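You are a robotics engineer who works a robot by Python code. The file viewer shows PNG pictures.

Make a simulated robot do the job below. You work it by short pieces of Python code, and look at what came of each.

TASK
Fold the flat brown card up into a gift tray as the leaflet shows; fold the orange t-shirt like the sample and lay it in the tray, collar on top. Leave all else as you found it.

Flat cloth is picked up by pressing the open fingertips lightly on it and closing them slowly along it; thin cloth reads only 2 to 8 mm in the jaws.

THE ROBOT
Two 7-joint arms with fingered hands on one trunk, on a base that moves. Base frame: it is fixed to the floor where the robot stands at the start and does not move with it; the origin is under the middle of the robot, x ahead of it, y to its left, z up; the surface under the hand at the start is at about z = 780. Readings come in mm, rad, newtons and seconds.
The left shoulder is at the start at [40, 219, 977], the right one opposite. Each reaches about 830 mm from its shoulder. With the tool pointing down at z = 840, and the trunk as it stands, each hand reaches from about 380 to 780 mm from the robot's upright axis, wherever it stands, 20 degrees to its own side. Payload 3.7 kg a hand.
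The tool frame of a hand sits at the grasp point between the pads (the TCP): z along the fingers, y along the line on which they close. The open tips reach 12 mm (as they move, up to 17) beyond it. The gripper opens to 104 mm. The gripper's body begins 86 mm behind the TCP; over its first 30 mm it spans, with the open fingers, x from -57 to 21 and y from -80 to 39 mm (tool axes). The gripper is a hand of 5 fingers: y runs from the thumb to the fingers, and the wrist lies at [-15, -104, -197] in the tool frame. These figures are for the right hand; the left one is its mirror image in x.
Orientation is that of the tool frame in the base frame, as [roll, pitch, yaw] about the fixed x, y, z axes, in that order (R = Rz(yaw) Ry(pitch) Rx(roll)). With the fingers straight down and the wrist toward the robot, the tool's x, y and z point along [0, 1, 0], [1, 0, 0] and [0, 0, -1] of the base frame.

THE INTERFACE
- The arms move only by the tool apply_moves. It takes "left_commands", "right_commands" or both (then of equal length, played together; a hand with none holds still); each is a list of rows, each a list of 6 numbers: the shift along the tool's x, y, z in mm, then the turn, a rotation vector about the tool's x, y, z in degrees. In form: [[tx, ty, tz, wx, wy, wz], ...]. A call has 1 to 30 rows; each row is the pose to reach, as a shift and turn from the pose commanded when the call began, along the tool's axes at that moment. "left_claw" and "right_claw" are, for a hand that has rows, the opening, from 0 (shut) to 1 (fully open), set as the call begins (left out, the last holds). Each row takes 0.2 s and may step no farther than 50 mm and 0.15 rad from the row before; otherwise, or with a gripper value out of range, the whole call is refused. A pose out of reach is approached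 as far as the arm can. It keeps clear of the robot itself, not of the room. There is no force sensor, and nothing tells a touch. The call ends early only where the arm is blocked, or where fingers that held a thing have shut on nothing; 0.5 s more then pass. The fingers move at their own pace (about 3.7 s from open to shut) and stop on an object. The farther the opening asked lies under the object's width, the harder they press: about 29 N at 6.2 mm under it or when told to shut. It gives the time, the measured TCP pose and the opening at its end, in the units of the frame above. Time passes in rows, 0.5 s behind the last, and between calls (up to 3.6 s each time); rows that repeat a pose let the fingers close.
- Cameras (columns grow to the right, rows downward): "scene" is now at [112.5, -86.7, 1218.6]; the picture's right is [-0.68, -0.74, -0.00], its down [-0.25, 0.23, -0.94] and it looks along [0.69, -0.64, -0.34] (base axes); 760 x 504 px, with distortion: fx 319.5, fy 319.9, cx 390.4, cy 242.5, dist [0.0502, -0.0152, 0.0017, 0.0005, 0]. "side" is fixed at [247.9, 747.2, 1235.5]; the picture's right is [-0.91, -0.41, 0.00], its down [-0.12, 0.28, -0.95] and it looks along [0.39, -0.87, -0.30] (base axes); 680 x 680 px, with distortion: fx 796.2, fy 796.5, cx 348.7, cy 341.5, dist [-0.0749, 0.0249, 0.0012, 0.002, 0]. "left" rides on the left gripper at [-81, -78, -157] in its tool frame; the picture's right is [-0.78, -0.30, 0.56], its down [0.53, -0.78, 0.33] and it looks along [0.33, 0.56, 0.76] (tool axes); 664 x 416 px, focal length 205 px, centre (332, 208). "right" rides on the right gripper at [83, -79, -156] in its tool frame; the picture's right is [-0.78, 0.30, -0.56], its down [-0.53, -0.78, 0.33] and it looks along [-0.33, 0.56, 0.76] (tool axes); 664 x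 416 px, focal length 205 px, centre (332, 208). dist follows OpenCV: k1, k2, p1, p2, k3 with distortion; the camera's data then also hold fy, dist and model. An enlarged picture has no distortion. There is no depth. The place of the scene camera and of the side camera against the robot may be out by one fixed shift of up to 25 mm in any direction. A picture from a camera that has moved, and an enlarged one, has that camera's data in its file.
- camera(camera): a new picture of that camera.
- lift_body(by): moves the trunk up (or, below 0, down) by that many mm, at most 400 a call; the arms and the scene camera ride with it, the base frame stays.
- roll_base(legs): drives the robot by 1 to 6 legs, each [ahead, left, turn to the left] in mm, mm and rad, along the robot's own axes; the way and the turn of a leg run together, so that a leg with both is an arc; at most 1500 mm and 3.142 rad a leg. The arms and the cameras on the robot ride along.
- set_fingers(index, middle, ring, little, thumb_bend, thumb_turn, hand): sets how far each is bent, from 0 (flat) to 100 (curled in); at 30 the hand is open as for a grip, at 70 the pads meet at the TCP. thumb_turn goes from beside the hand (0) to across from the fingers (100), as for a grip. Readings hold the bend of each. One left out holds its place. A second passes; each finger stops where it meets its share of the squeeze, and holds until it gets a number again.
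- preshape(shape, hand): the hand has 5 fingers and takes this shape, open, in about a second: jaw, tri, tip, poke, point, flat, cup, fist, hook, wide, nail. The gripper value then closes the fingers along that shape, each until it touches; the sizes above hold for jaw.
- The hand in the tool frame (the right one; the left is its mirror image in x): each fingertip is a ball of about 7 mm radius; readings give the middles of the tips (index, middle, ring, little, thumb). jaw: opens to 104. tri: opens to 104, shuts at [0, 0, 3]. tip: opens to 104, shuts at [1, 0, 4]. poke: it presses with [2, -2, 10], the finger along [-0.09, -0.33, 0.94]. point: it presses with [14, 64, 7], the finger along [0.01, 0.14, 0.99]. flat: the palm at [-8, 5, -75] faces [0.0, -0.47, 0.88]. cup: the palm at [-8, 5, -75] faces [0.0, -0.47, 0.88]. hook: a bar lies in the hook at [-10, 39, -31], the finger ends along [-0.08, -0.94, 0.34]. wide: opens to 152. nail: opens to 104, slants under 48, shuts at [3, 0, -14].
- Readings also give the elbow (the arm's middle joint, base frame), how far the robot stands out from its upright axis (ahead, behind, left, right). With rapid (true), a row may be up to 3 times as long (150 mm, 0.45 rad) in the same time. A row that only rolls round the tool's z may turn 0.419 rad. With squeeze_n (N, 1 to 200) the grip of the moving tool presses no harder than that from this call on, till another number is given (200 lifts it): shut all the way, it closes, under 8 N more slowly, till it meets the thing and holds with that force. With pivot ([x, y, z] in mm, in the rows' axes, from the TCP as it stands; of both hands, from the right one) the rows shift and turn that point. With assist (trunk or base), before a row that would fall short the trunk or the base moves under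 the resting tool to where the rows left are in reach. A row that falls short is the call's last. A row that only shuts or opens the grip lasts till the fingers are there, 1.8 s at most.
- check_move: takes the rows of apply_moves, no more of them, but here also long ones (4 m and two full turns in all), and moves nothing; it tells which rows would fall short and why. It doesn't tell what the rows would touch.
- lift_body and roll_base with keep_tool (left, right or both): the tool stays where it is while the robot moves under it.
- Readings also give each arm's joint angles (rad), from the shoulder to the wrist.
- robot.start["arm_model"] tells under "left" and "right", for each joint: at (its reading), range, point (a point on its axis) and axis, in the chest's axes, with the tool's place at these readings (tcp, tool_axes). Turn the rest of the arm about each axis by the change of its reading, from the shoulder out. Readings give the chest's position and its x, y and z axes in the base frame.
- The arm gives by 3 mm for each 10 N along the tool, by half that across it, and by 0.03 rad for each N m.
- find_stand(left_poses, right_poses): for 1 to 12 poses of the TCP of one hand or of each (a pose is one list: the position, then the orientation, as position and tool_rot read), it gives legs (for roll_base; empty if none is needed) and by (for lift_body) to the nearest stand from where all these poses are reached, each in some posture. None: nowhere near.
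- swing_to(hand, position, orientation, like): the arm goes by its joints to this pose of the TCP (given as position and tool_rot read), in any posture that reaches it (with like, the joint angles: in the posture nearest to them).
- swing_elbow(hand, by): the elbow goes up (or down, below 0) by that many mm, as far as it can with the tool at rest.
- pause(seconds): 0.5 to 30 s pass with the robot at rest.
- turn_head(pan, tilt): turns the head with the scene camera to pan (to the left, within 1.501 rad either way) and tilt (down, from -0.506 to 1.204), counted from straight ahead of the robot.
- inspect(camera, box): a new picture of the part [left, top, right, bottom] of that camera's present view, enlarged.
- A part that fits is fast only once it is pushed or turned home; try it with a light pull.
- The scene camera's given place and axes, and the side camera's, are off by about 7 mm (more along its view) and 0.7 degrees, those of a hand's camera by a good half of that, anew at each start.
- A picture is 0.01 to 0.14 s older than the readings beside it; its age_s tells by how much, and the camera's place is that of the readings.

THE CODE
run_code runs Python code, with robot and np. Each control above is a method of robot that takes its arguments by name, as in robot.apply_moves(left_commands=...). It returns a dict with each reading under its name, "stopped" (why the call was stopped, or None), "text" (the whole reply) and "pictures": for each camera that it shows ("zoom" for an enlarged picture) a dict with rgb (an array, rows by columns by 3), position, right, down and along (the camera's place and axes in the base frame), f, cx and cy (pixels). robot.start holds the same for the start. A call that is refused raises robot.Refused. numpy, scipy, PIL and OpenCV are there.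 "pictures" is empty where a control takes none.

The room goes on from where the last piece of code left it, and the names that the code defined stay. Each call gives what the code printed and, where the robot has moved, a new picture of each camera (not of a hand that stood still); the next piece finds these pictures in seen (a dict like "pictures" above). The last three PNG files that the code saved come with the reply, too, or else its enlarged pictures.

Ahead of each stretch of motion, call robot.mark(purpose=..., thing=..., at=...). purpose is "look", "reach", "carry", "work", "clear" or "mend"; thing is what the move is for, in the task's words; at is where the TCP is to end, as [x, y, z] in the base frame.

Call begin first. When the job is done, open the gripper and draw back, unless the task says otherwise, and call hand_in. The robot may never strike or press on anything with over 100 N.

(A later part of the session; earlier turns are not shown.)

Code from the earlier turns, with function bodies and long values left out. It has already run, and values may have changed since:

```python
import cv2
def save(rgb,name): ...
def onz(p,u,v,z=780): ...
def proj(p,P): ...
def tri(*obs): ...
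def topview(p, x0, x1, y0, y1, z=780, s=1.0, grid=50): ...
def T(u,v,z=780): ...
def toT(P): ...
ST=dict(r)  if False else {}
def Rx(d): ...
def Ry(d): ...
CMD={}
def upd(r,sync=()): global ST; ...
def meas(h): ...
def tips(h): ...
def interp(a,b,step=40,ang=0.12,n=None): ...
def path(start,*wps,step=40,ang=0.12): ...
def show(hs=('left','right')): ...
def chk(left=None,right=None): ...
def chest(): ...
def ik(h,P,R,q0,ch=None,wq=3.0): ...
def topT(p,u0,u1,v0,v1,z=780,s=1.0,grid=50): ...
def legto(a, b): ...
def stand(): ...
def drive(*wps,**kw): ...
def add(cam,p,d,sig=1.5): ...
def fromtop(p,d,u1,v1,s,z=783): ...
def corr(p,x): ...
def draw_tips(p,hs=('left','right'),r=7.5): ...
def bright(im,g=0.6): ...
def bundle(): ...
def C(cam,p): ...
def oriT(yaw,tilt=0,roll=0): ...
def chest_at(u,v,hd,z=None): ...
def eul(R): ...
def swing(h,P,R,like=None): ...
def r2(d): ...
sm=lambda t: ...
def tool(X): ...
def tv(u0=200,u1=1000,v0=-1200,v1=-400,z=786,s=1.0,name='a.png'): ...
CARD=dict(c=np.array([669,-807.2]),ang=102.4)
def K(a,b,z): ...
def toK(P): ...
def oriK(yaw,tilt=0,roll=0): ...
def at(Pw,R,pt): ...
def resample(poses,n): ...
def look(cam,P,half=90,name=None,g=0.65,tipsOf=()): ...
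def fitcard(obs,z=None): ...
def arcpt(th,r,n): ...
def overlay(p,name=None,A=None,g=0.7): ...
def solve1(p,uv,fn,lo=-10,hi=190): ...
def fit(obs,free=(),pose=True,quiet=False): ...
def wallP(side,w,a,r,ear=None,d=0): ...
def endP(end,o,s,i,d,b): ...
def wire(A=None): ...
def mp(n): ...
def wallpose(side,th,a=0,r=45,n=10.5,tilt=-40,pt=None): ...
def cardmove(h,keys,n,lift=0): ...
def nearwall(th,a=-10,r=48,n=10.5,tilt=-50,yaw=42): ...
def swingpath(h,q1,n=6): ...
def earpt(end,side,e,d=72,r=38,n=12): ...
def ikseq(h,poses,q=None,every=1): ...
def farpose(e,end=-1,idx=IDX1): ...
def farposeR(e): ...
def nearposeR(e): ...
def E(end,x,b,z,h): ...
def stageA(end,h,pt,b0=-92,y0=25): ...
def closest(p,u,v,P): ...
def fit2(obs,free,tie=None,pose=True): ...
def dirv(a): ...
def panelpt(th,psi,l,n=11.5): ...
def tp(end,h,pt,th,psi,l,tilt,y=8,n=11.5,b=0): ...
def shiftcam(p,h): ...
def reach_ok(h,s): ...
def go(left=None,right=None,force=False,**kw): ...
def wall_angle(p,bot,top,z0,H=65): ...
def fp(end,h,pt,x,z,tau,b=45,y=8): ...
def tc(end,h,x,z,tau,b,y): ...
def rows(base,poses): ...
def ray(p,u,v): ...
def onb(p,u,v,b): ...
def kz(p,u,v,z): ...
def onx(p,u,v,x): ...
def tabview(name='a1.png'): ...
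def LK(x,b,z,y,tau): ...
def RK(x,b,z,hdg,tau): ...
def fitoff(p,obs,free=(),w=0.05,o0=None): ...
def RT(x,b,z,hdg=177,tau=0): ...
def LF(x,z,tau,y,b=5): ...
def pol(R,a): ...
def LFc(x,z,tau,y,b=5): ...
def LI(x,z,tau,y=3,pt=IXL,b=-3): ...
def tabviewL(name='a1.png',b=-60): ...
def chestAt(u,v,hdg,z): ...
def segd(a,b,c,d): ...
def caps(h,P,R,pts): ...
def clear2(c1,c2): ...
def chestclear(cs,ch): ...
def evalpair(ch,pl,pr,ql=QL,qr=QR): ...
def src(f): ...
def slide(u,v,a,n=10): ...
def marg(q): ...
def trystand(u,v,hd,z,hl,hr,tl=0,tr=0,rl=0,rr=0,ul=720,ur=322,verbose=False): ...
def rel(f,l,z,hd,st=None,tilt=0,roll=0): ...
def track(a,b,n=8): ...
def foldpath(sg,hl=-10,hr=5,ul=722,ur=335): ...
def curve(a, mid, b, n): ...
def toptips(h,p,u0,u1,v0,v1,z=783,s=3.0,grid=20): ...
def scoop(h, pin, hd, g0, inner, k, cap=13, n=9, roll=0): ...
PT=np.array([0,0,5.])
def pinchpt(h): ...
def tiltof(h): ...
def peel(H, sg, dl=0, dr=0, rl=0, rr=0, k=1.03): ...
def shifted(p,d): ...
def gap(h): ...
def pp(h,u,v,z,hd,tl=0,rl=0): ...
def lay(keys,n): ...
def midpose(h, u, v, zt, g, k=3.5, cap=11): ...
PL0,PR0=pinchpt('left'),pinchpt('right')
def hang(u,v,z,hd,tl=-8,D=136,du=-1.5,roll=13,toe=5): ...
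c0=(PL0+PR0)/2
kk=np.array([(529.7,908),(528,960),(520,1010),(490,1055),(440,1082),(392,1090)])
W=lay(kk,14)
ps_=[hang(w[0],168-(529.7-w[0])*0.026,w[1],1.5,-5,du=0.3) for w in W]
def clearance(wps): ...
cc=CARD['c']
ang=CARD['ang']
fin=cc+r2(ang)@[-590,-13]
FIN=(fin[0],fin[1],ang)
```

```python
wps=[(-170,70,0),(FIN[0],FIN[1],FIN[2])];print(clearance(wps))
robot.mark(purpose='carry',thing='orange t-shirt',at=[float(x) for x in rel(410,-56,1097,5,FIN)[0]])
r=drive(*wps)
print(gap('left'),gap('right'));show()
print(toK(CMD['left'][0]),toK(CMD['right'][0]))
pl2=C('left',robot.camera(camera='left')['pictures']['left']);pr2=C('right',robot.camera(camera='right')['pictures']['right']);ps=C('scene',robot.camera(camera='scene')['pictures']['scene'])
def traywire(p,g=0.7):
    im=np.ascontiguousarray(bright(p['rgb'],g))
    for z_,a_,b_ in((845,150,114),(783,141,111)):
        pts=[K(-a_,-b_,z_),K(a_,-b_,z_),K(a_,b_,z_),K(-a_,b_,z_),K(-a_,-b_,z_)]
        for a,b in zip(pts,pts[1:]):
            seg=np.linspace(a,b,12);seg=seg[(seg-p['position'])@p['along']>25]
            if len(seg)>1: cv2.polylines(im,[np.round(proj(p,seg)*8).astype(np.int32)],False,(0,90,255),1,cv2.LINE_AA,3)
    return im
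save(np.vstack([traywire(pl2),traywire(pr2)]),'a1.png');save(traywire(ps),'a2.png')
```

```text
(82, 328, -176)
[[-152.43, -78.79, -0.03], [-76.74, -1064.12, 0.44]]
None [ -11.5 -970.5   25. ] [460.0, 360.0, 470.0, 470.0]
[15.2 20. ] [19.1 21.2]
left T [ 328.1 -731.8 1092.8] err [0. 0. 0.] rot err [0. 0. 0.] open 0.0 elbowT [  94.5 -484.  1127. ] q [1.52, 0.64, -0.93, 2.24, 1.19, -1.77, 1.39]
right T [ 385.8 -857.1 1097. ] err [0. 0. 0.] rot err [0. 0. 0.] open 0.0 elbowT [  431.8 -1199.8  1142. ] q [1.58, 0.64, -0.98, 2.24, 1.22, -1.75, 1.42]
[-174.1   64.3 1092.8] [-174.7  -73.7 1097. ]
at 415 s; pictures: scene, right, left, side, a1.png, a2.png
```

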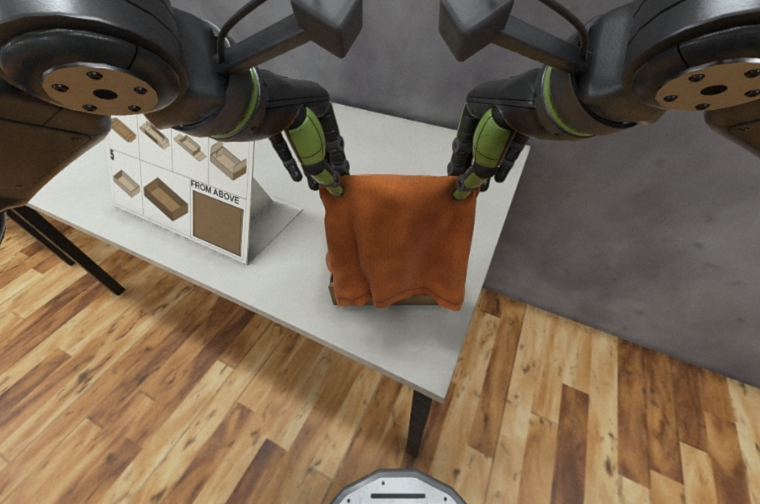

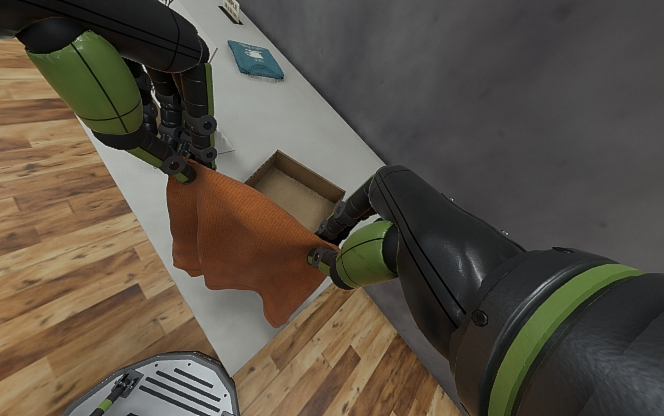

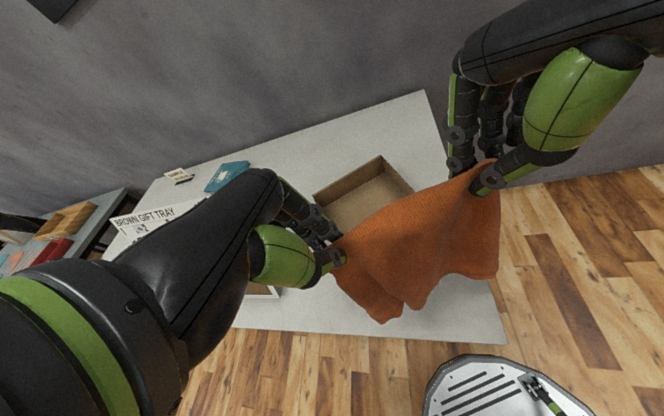

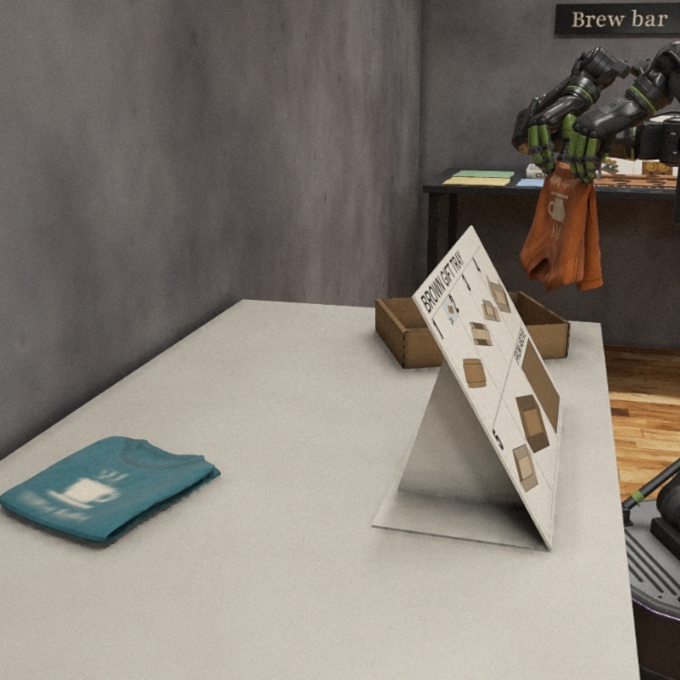

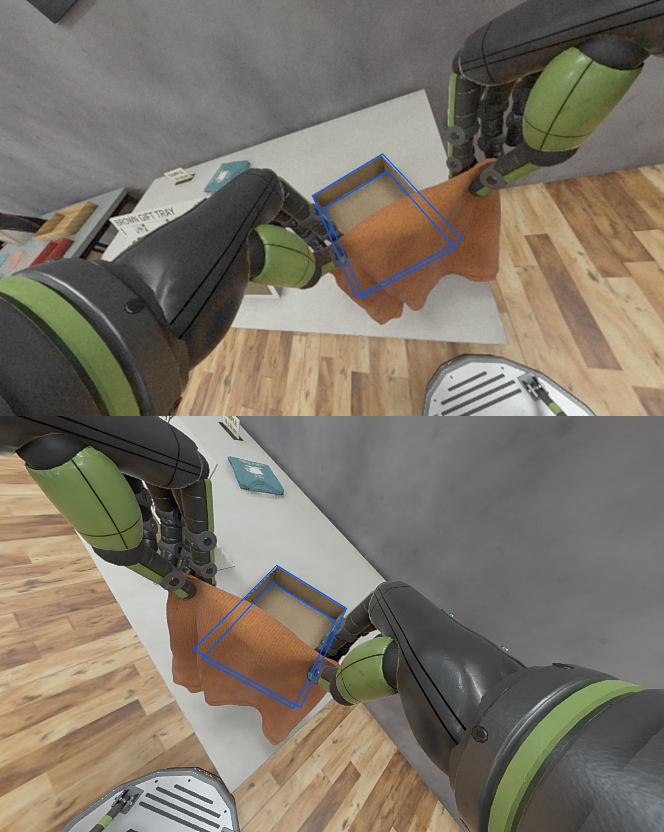

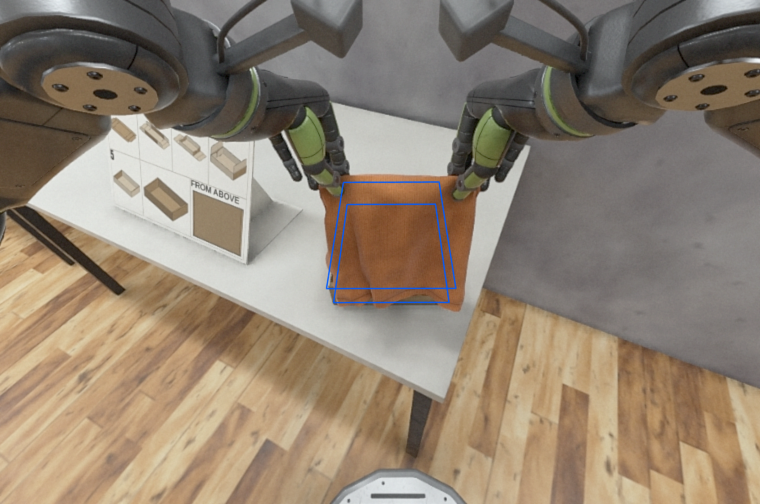

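```python
zl=look('left',K(140,0,830),half=110,name='a1.png',g=0.7)
zr=look('right',K(140,0,830),half=110,name='a2.png',g=0.7)
z1=look('side',K(-175,0,980),half=150,name='a3.png',g=0.6)
```

```text
at 415 s; pictures: a1.png, a2.png, a3.png
```

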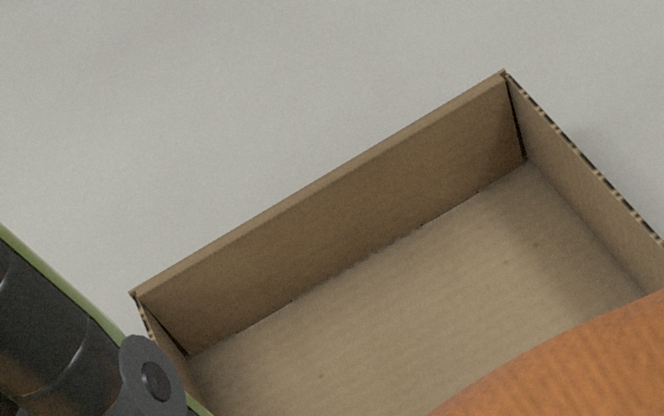

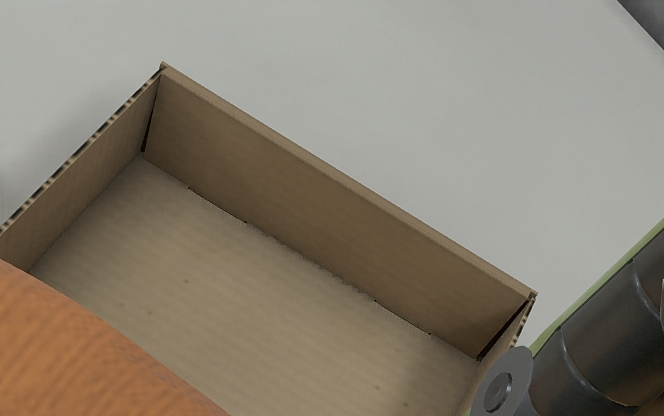

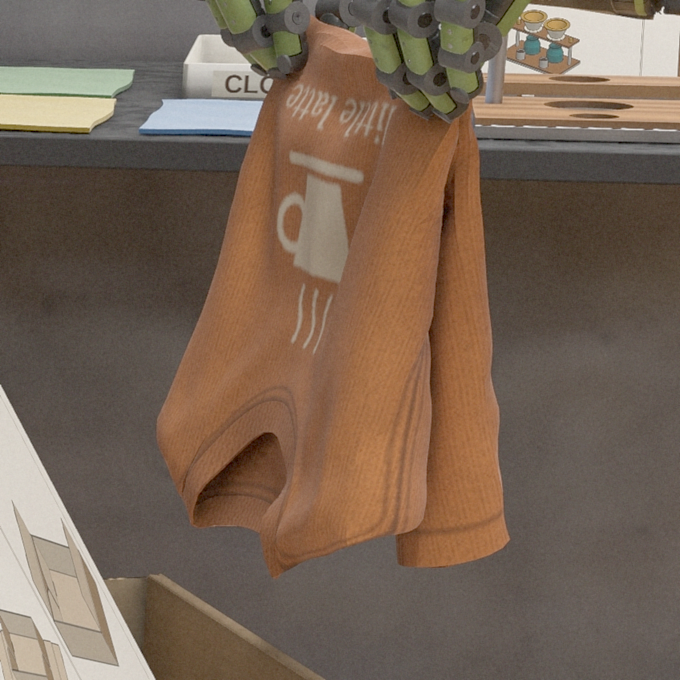

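```python
for nm,z_,top,flo in(('L',zl,[(138,298),(503,78)],[(188,355),(526,160)]),('R',zr,[(160,72),(528,299)],[(143,155),(478,360)])):
    print(nm,'top',[np.round(toK(onz(z_,*p,849)),1).tolist() for p in top],'floor',[np.round(toK(onz(z_,*p,785)),1).tolist() for p in flo])
for a,b in(((138,298),(160,72)),((503,78),(528,299)),((188,355),(143,155)),((526,160),(478,360))):
    X,e=tri((zl,*a),(zr,*b));print(np.round(toK(X),1),e)
```

```text
L top [[140.5, 111.0, 849.0], [140.8, -104.9, 849.0]] floor [[145.2, 110.5, 785.0], [141.8, -104.8, 785.0]]
R top [[140.9, 106.5, 849.0], [140.2, -110.1, 849.0]] floor [[143.8, 104.9, 785.0], [142.1, -109.6, 785.0]]
[169.9 117.  819.8] [0.0, 0.0]
[ 173.6 -115.7  815.9] [0.4, 0.4]
[179.5 117.4 744.9] [0.7, 0.7]
[ 172.6 -114.7  749.7] [0.0, 0.0]
at 415 s; pictures: none, as the robot has not moved
```

```python
def hk(a,z,tl,b=0.5,**kw):
    p=toT(K(a,b,z));return hang(p[0],p[1],z,CARD['ang'],tl,du=0.3,**kw)
a0=(toK(CMD['left'][0])[0]+toK(CMD['right'][0])[0])/2
W=lay([(a0,1090,-5,-4.7),(0,1090,-15,-1),(130,1082,-26,0.5),(172,1058,-29,0.5),(180,1020,-30,0.5)],15)
s1=[hk(w[0],w[1],w[2],w[3]) for w in W]
W2=lay([(180,1020,-30),(125,1006,-32),(62,975,-32),(0,925,-28),(-45,882,-24),(-72,857,-20)],17)
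s2=[hk(*w) for w in W2]
print(max(np.linalg.norm(p[0][0]-q[0][0]) for p,q in zip(s1,s1[1:])))
al=s1+s2[1::2]+[s2[-1]]
print(robot.check_move(left_commands=rows(CMD['left'],[p[0] for p in al]),right_commands=rows(CMD['right'],[p[1] for p in al]))['text'][:500])
ikseq('left',[p[0] for p in al],every=7)
for h,i in(('left',0),('right',1)):
    P,R=s2[-1][i];print(np.round([toK(P+R@np.array(t)) for t in ST[h+'_fingertips']]).tolist(),np.round(toK(P+R@[(-81,83)[i],-79,-156])))
```

```text
34.28696234319984
every row is in reach
left fingertips at the last pose, as now bent (base frame): [[535.0, -610.0, 859.0], [524.0, -593.0, 855.0], [513.0, -582.0, 854.0], [504.0, -567.0, 863.0], [519.0, -612.0, 854.0]]
right fingertips at the last pose, as now bent (base frame): [[603.0, -712.0, 861.0], [611.0, -722.0, 859.0], [621.0, -740.0, 856.0], [631.0, -754.0, 865.0], [591.0, -725.0, 856.0]]
   [1.51, 0.63, -0.94, 2.2, 1.16, -1.75, 1.35] 0.0 [  96.5 -482.2 1124.2]
   [1.46, 0.52, -1.04, 1.62, 0.86, -1.28, 0.94] 0.0 [ 125.2 -502.9 1106.5]
   [1.36, 0.33, -1.1, 1.06, 0.68, -0.71, 0.74] 0.0 [ 166.9 -548.4 1071.3]
   [0.85, 0.69, -1.09, 2.03, 0.2, -1.08, 1.23] 0.0 [  30.5 -499.8  964.3]
   [0.8, 0.7, -1.11, 2.08, 0.21, -1.12, 1.25] 0.0 [  20.  -500.3  957.6]
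[[-68.0, 62.0, 859.0], [-67.0, 82.0, 855.0], [-70.0, 96.0, 854.0], [-69.0, 114.0, 863.0], [-81.0, 68.0, 855.0]] [-209.   38.  993.]
[[-68.0, -61.0, 861.0], [-67.0, -74.0, 860.0], [-70.0, -95.0, 857.0], [-69.0, -112.0, 865.0], [-87.0, -65.0, 857.0]] [-210.  -35.  997.]
at 415 s; pictures: scene, side
```

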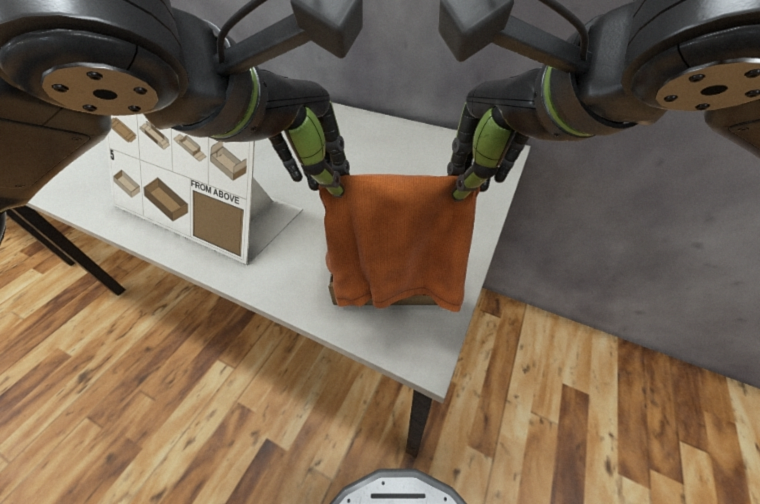

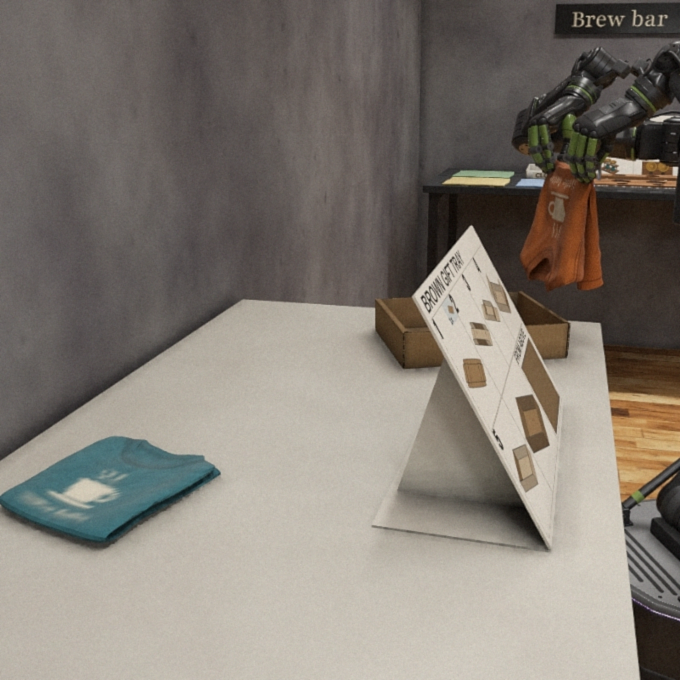

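```python
W=lay([(a0,1090,-5,-4.7),(0,1090,-15,-1),(120,1082,-26,0.5),(182,1062,-30,0.5)],14)
s1=[hk(w[0],w[1],w[2],w[3]) for w in W]
robot.mark(purpose='carry',thing='orange t-shirt',at=[float(x) for x in s2[-1][1][0]])
r=go([p[0] for p in s1],[p[1] for p in s1])
print(gap('left'),gap('right'))
z1=look('side',K(170,0,930),half=170,name='a1.png',g=0.6)
z2=look('scene',K(160,0,900),half=170,name='a2.png',g=0.7)
```

```text
left T [ 647.5 -577.5 1064.3] err [ 0.6 -0.  -0.3] rot err [0.2 0.  0.1] open 0.0 elbowT [ 172.1 -553.  1091.1] q [1.42, 0.31, -1.04, 1.04, 0.73, -0.78, 0.67]
right T [ 705.2 -703.8 1066.6] err [ 0.4 -0.4 -1.2] rot err [0.2 0.3 0. ] open 0.0 elbowT [  428.1 -1093.8  1103. ] q [1.46, 0.31, -1.13, 1.05, 0.74, -0.77, 0.76]
[15.2 19.7] [17.5 19.6]
at 420 s; pictures: scene, right, left, side, a1.png, a2.png
```

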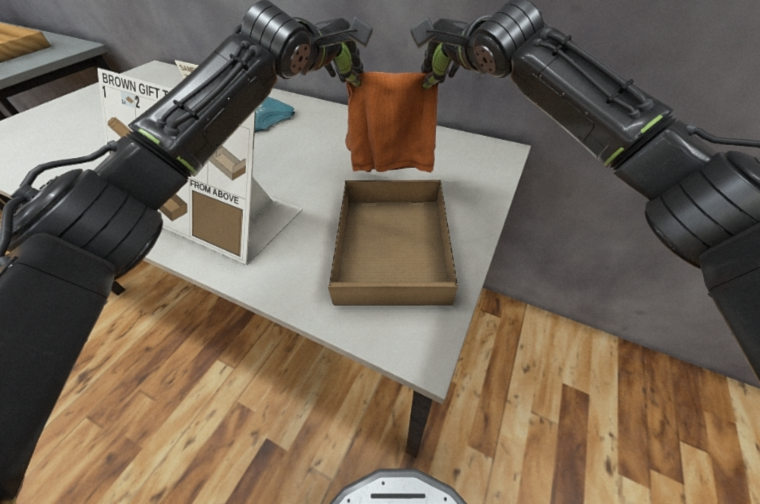

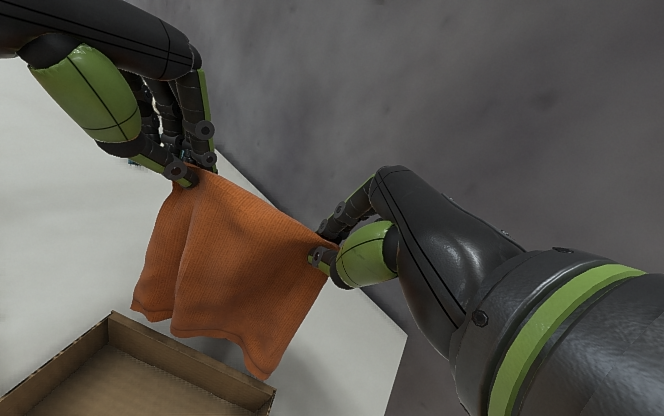

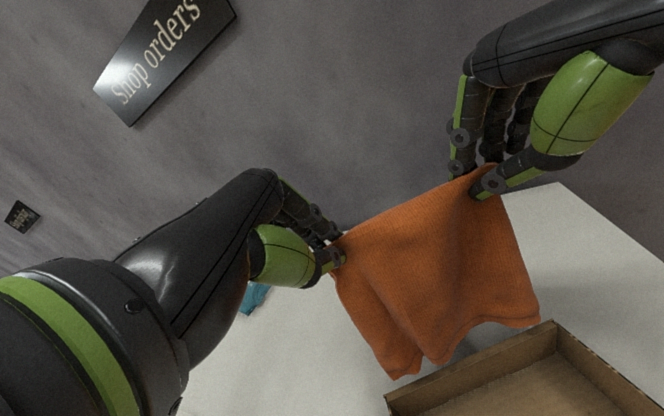

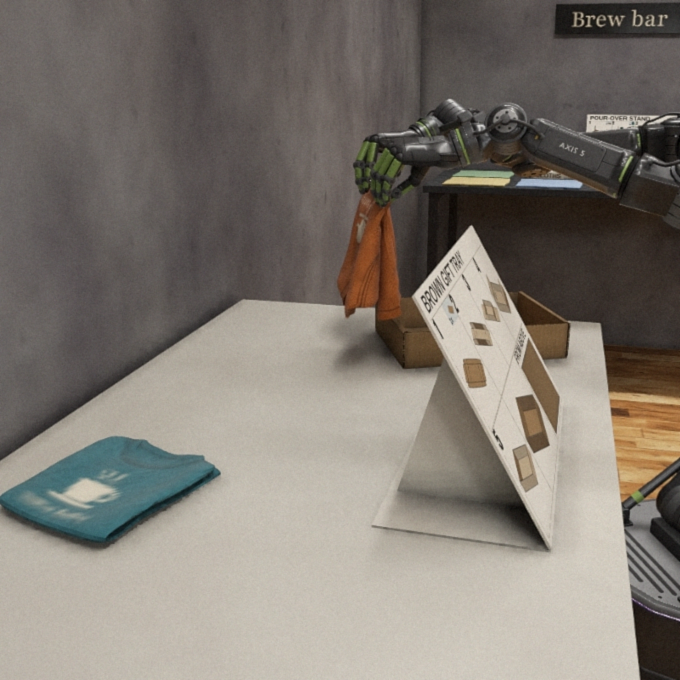

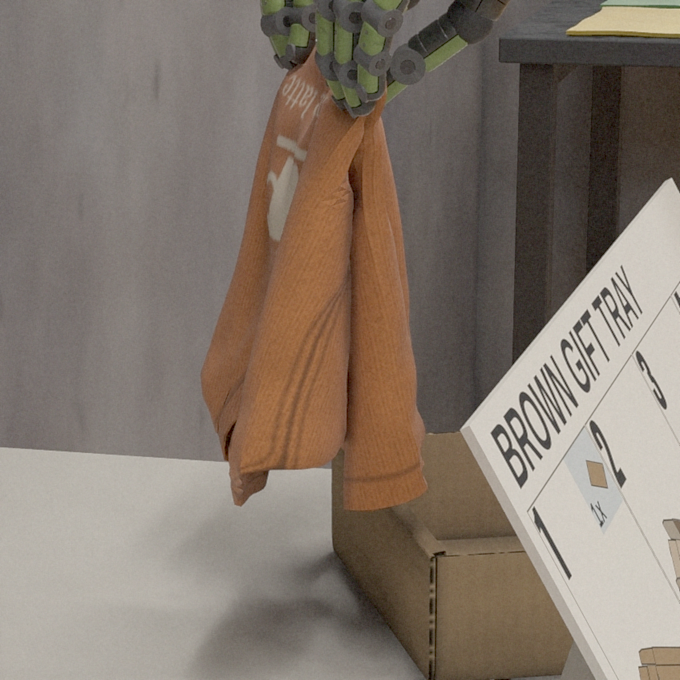

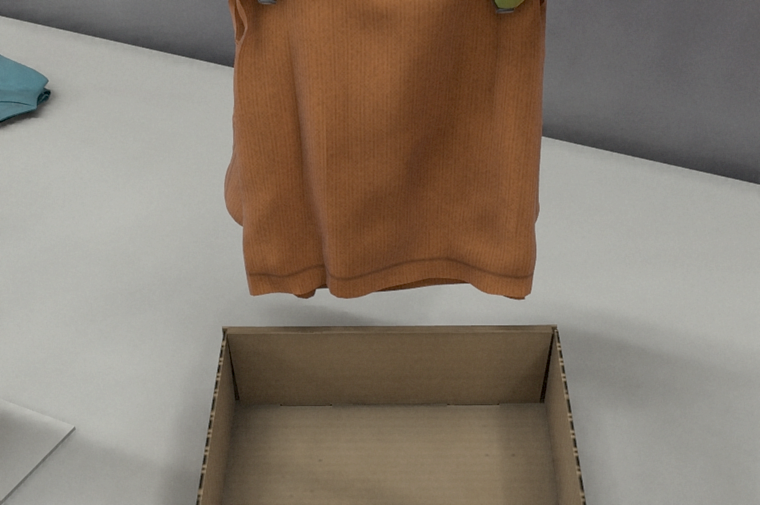

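```python
pl2=C('left',robot.camera(camera='left')['pictures']['left']);pr2=C('right',robot.camera(camera='right')['pictures']['right'])
zq=shifted(z2,T(0,0,0))
for n,a,b,c in[('wall L',(222,327),(112,311),(384,394)),('wall R',(557,325),(277,389),(553,320)),('hem left',(251,295),(132,308),(393,380)),('bulge',(340,297),(177,337),(440,365)),('hem right',(531,297),(264,381),(540,322))]:
    X,e=tri((zq,*a),(pr2,*b));Y,f=tri((zq,*a),(pl2,*c));print(n,np.round(toK(X)),e,np.round(toK(Y)),f)
```

```text
wall L [155. 110. 845.] [1.0, 1.0] [152. 111. 847.] [2.3, 2.3]
wall R [ 155. -117.  845.] [1.8, 1.8] [ 151. -114.  846.] [4.9, 4.9]
hem left [157.  87. 870.] [0.0, 0.0] [150.  89. 875.] [2.5, 2.5]
bulge [149.  26. 873.] [2.2, 2.2] [143.  31. 877.] [3.3, 3.3]
hem right [144. -94. 876.] [3.4, 3.4] [144. -92. 873.] [6.4, 6.4]
at 421 s; pictures: none, as the robot has not moved
```

```python
W1=lay([(182,1062,-30),(201,1052,-31),(205,1030,-31),(200,1012,-31)],6)
W2=lay([(200,1012,-31),(150,1002,-32),(90,984,-32),(30,950,-30),(-25,903,-26),(-72,858,-20)],19)
s2=[hk(*w) for w in np.vstack([W1,W2])]
r=go([p[0] for p in s2],[p[1] for p in s2])
print(gap('left'),gap('right'))
z1=look('side',K(60,0,840),half=140,name='a1.png',g=0.6)
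z2=look('scene',K(0,0,820),half=150,name='a2.png',g=0.7)
```

```text
left T [ 417.1 -685.   860.7] err [-0.2 -0.7 -0.3] rot err [-0.1  0.2 -0.2] open 0.0 elbowT [  17.9 -504.8  954. ] q [0.78, 0.7, -1.08, 2.08, 0.21, -1.13, 1.23]
right T [ 475.1 -811.3  863.4] err [-0.1 -1.2 -0.8] rot err [-0.2  0.   0.2] open 0.0 elbowT [  377.5 -1234.1   965. ] q [0.86, 0.68, -1.17, 2.08, 0.19, -1.16, 1.32]
[15.2 19.7] [18.1 19.6]
at 426 s; pictures: scene, right, left, side, a1.png, a2.png
```

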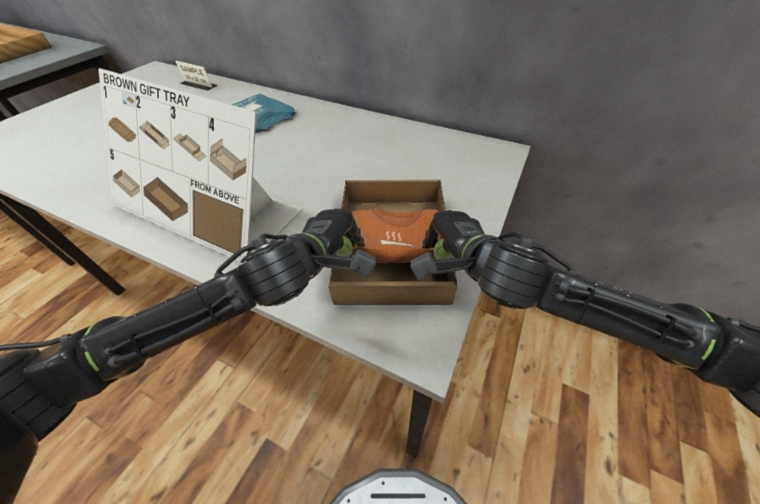

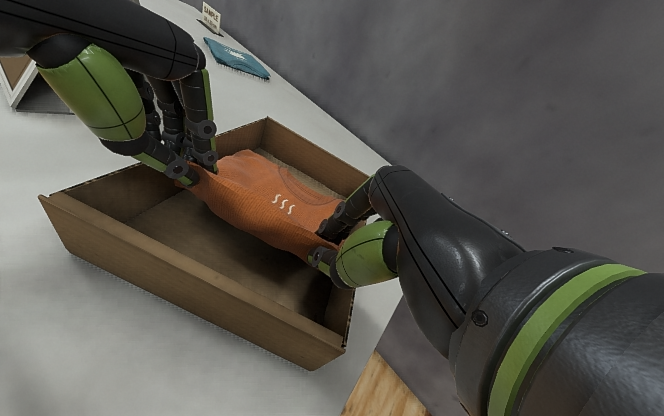

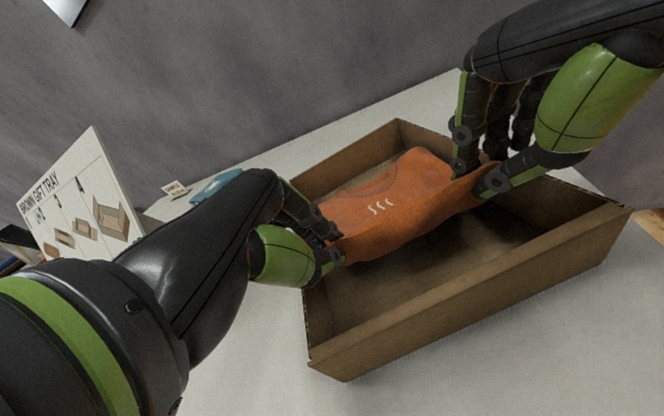

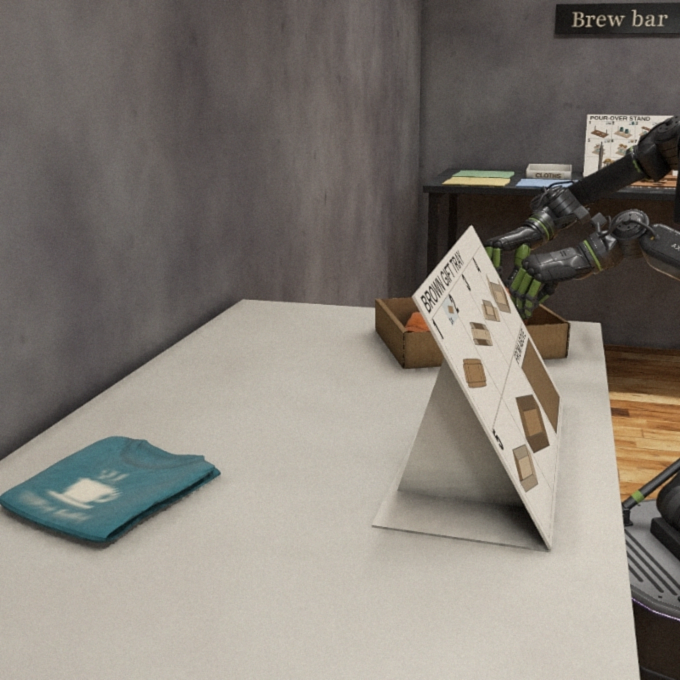

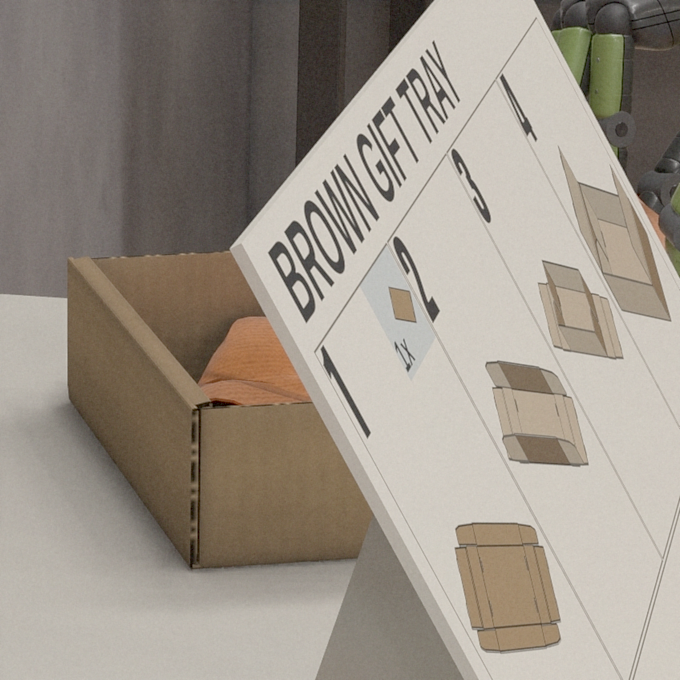

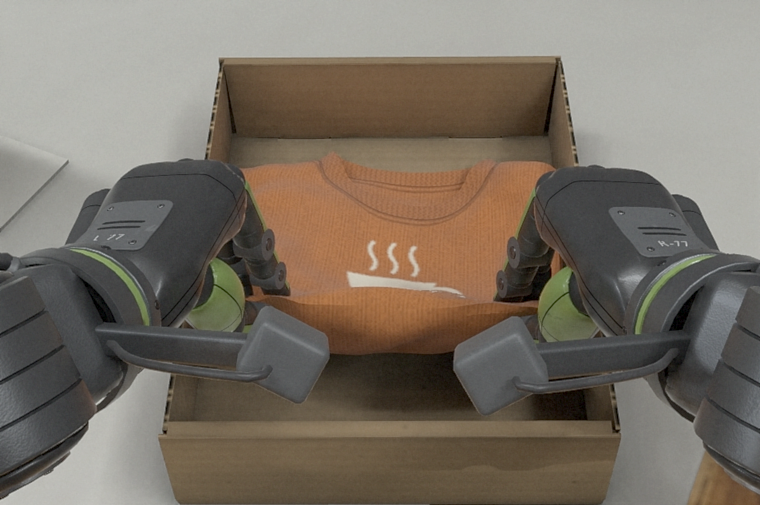

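```python
zl=look('left',K(20,0,815),half=120,name='a1.png',g=0.6)
zr=look('right',K(20,0,815),half=120,name='a2.png',g=0.6)
for z_ in(795,810): print(z_,[np.round(toK(onz(z2,*p,z_))).tolist() for p in[(333,152),(487,160),(245,168),(545,163),(420,222),(393,275)]])
```

```text
795 [[117.0, 34.0, 795.0], [109.0, -70.0, 795.0], [101.0, 92.0, 795.0], [105.0, -109.0, 795.0], [50.0, -24.0, 795.0], [5.0, -6.0, 795.0]]
810 [[100.0, 33.0, 810.0], [92.0, -68.0, 810.0], [85.0, 90.0, 810.0], [89.0, -106.0, 810.0], [36.0, -23.0, 810.0], [-8.0, -6.0, 810.0]]
at 426 s; pictures: a1.png, a2.png
```

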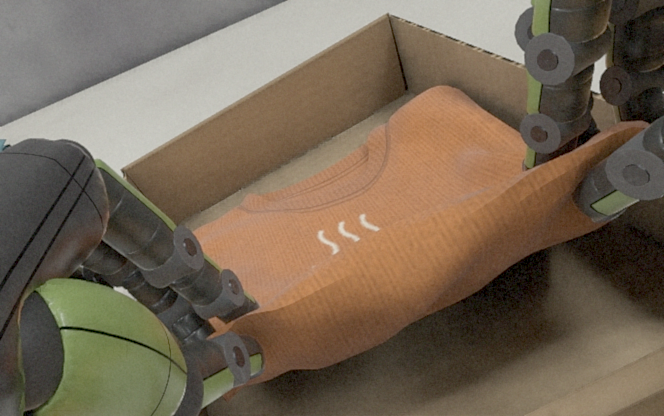

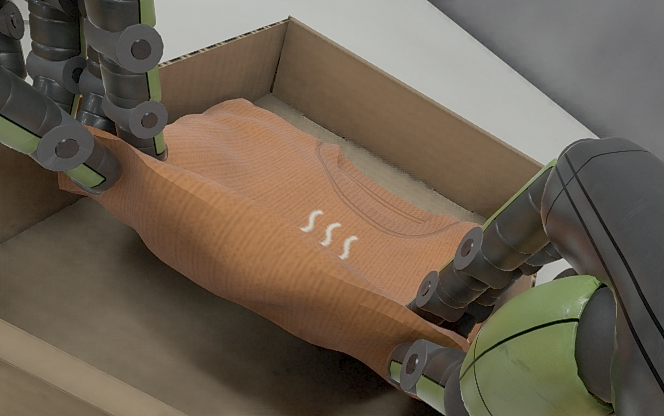

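```python
s3=[hk(a,z,-20) for a,z in((-75,855),(-78,854),(-81,854),(-84,856),(-86,861),(-88,874),(-92,898))]
L=[p[0] for p in s3];B=[p[1] for p in s3]
el=rel(400,230,1010,-5,tilt=-10);er=rel(400,-230,1010,5,tilt=-10)
L+=curve(L[-1],K(-105,85,985),el,9);B+=curve(B[-1],K(-105,-85,985),er,9)
print(robot.check_move(left_commands=rows(CMD['left'],L),right_commands=rows(CMD['right'],B))['text'][:60])
ikseq('left',L,every=100);print(toT(el[0]),toT(er[0]))
robot.mark(purpose='clear',thing='orange t-shirt',at=[float(x) for x in B[-1][0]])
r=go(L,B,lc=0.75,rc=0.75)
z2=look('scene',K(0,0,810),half=140,name='a1.png',g=0.75)
def topK(p,z,s=2.4):
    q=dict(p);A=K(1,0,0)-K(0,0,0);Bv=K(0,1,0)-K(0,0,0);M=np.array([A,Bv,[0,0,1.]])
    q['position']=M@(np.array(p['position'])-K(0,0,0))
    for k in('right','down','along'): q[k]=M@np.array(p[k])
    return topview(q,-170,170,-150,150,z,s,50)
save(bright(topK(z2,803),0.8),'a2.png')
```

```text
every row is in reach
left fingertips at the last pose, as n
   [0.77, 0.7, -1.08, 2.08, 0.21, -1.13, 1.23] 0.0 [  16.2 -503.9  951.4]
   [1.07, 1.18, -0.73, 2.48, 1.01, -1.55, 1.03] 0.0 [ -79.8 -440.7 1076.1]
[ 253.5 -592.8 1010. ] [  448.2 -1009.5  1010. ]
left T [ 254.  -593.1 1009.3] err [ 0.5 -0.3 -0.7] rot err [-0.1  0.1  0.2] open 79.8 elbowT [ -83.1 -442.3 1078.8] q [1.07, 1.19, -0.74, 2.48, 1.01, -1.54, 1.03]
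right T [  448.9 -1010.9  1008.5] err [ 0.7 -1.3 -1.5] rot err [ 0.1  0.3 -0.1] open 78.1 elbowT [  344.2 -1371.6  1089.9] q [1.13, 1.24, -0.81, 2.49, 1.03, -1.49, 1.05]
at 431 s; pictures: scene, right, left, side, a1.png, a2.png
```

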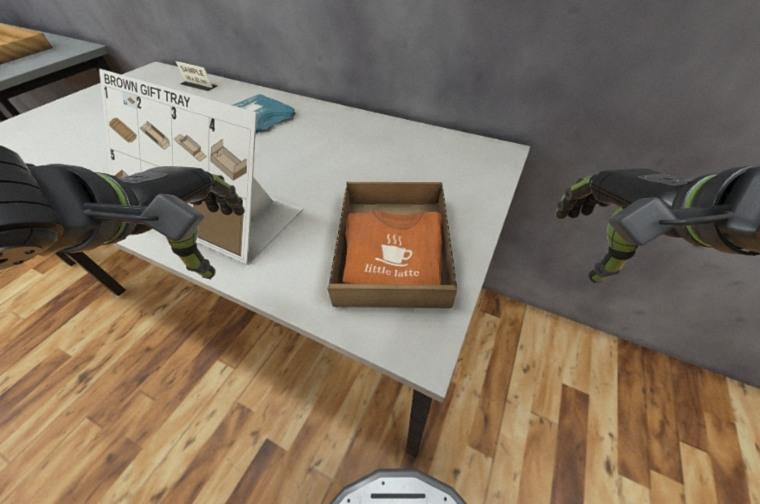

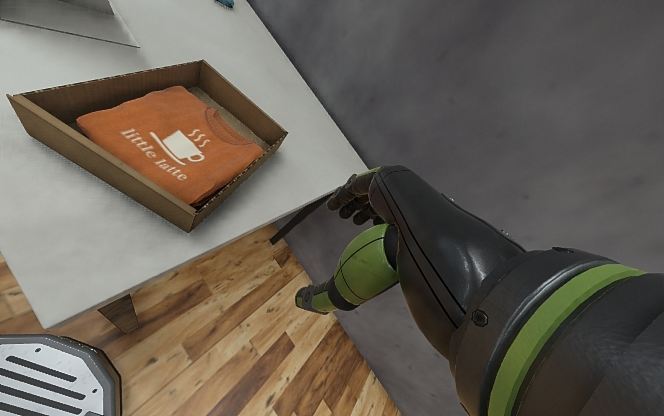

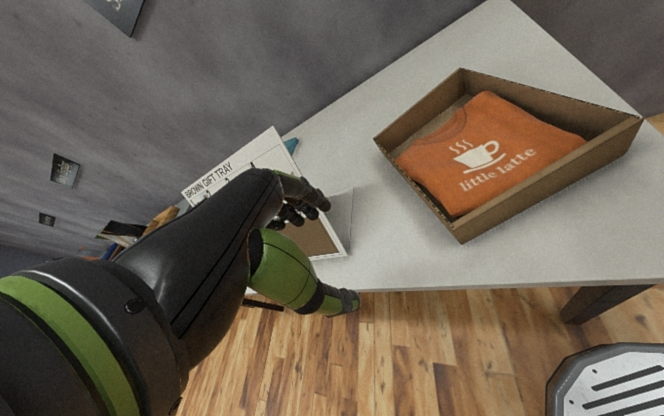

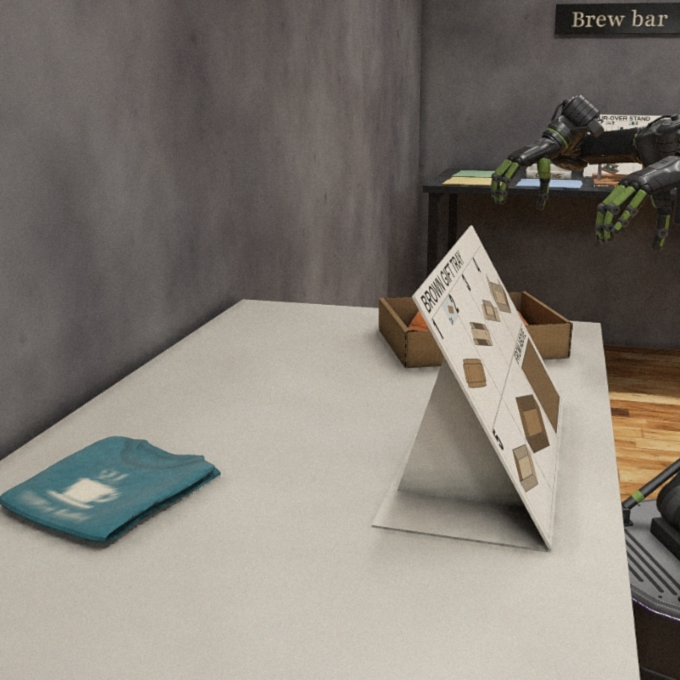

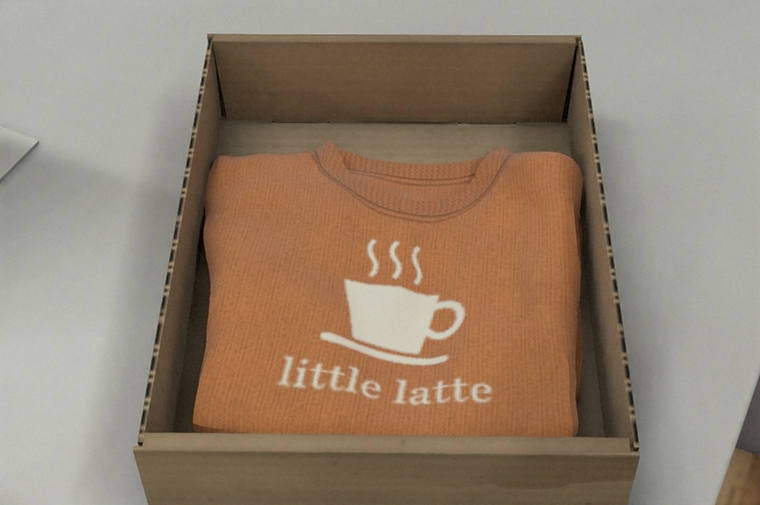

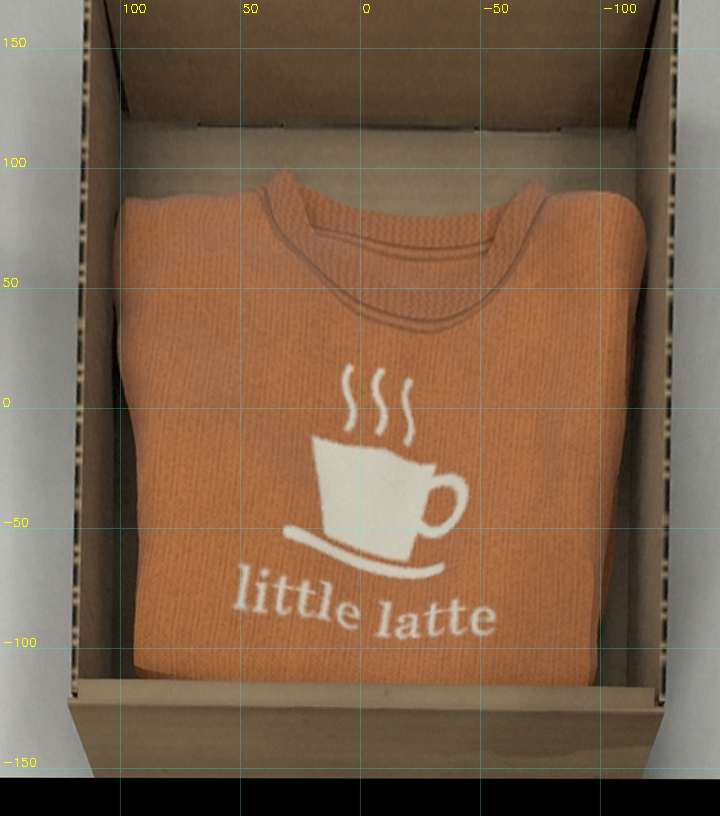

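```python
zl=look('left',K(0,0,810),half=135,name='a1.png',g=0.65)
zr=look('right',K(0,0,810),half=135,name='a2.png',g=0.65)
save(np.hstack([bright(topK(zl,812,2.0),0.7),bright(topK(z2,812,2.0),0.7),bright(topK(zr,812,2.0),0.7)]),'a3.png')
print(toK(zl['position']),toK(zr['position']),toK(z2['position']))
```

```text
[-293.3  149.  1150.4] [-290.6 -171.6 1151.4] [-465.2   -2.5 1321.4]
at 431 s; pictures: a1.png, a2.png, a3.png
```

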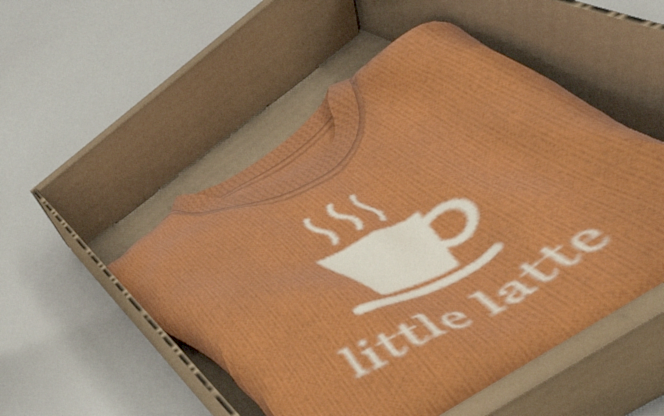

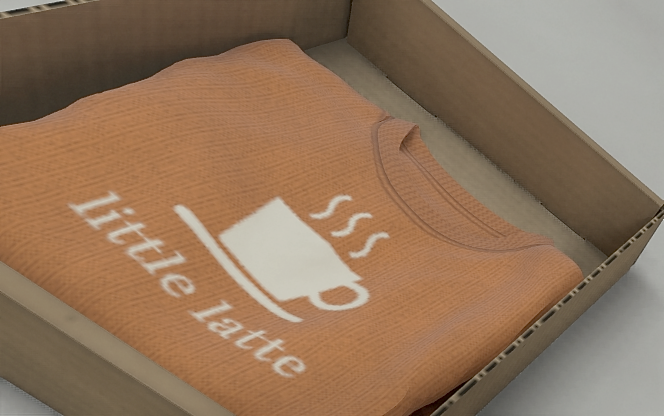

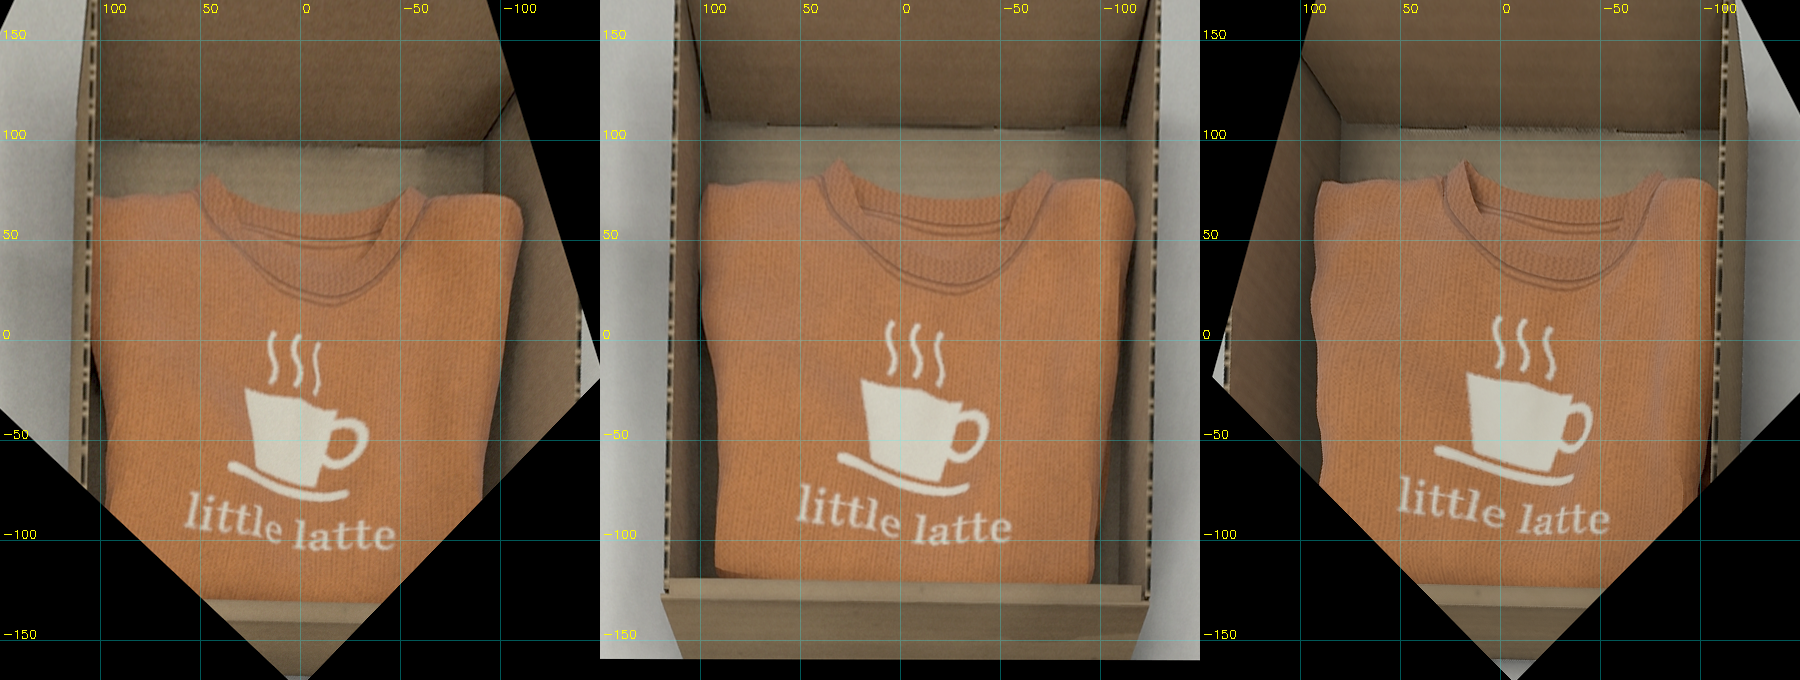

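```python
RS=oriK(90,-0.8)
A=curve(CMD['right'],K(0,-60,990),(K(47,-10,850),RS),14)+[(K(47,-10,z_),RS) for z_ in(830,816,808,803.5)]
print(robot.check_move(right_commands=rows(CMD['right'],A))['text'][:60]);ikseq('right',A,every=6)
robot.mark(purpose='mend',thing='orange t-shirt',at=[float(x) for x in A[-1][0]])
r=go(None,A,rc=1.0)
print(ST['right_fingertips'],np.round([toK(t) for t in tips('right')],1).tolist())
z2=look('scene',K(10,0,810),half=130,name='a1.png',g=0.75)
zr=look('right',K(45,-10,800),half=130,name='a2.png',g=0.65)
```

```text
right hand would fall short: row 14, 15, 16, 17, 18 (row 14:
   [1.14, 1.17, -0.83, 2.44, 1.01, -1.49, 0.99] 0.0 [  357.  -1354.   1084.4]
   [1.21, 0.63, -1.0, 1.69, 1.21, -1.2, 0.09] 0.0 [  419.6 -1199.8  1046.5]
   [1.35, -0.02, -0.98, 0.37, 1.57, -1.33, -1.27] 0.2 [ 388.5 -997.  1070.4]
   [1.32, -0.12, -0.97, 0.13, 1.59, -1.25, -1.5] 11.2 [ 370.3 -971.3 1062.6]
right right hand would fall short: row 14, 15, 16, 17, 18 (row 14: the arm is stretched; short by 7.0 mm and 0.035 rad; no clear posture reaches the last pose from here; it does with the base 100.0 mm ahead and 0.0 to the left; it does with the tool turned by [0.297, -0.436, 0.0] rad about the base axes; with assist the robot looks for a place from which the rows are in reach)
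right fingertips at the la
Traceback (most recent call last):
  File "code252", line 5, in <module>
    r=go(None,A,rc=1.0)
  File "code92", line 13, in go
    if s and not reach_ok(h,s): raise RuntimeError('not in reach; nothing moved')
                                ^^^^^^^^^^^^^^^^^^^^^^^^^^^^^^^^^^^^^^^^^^^^^^^^^
RuntimeError: not in reach; nothing moved
at 431 s; pictures: scene, side
```

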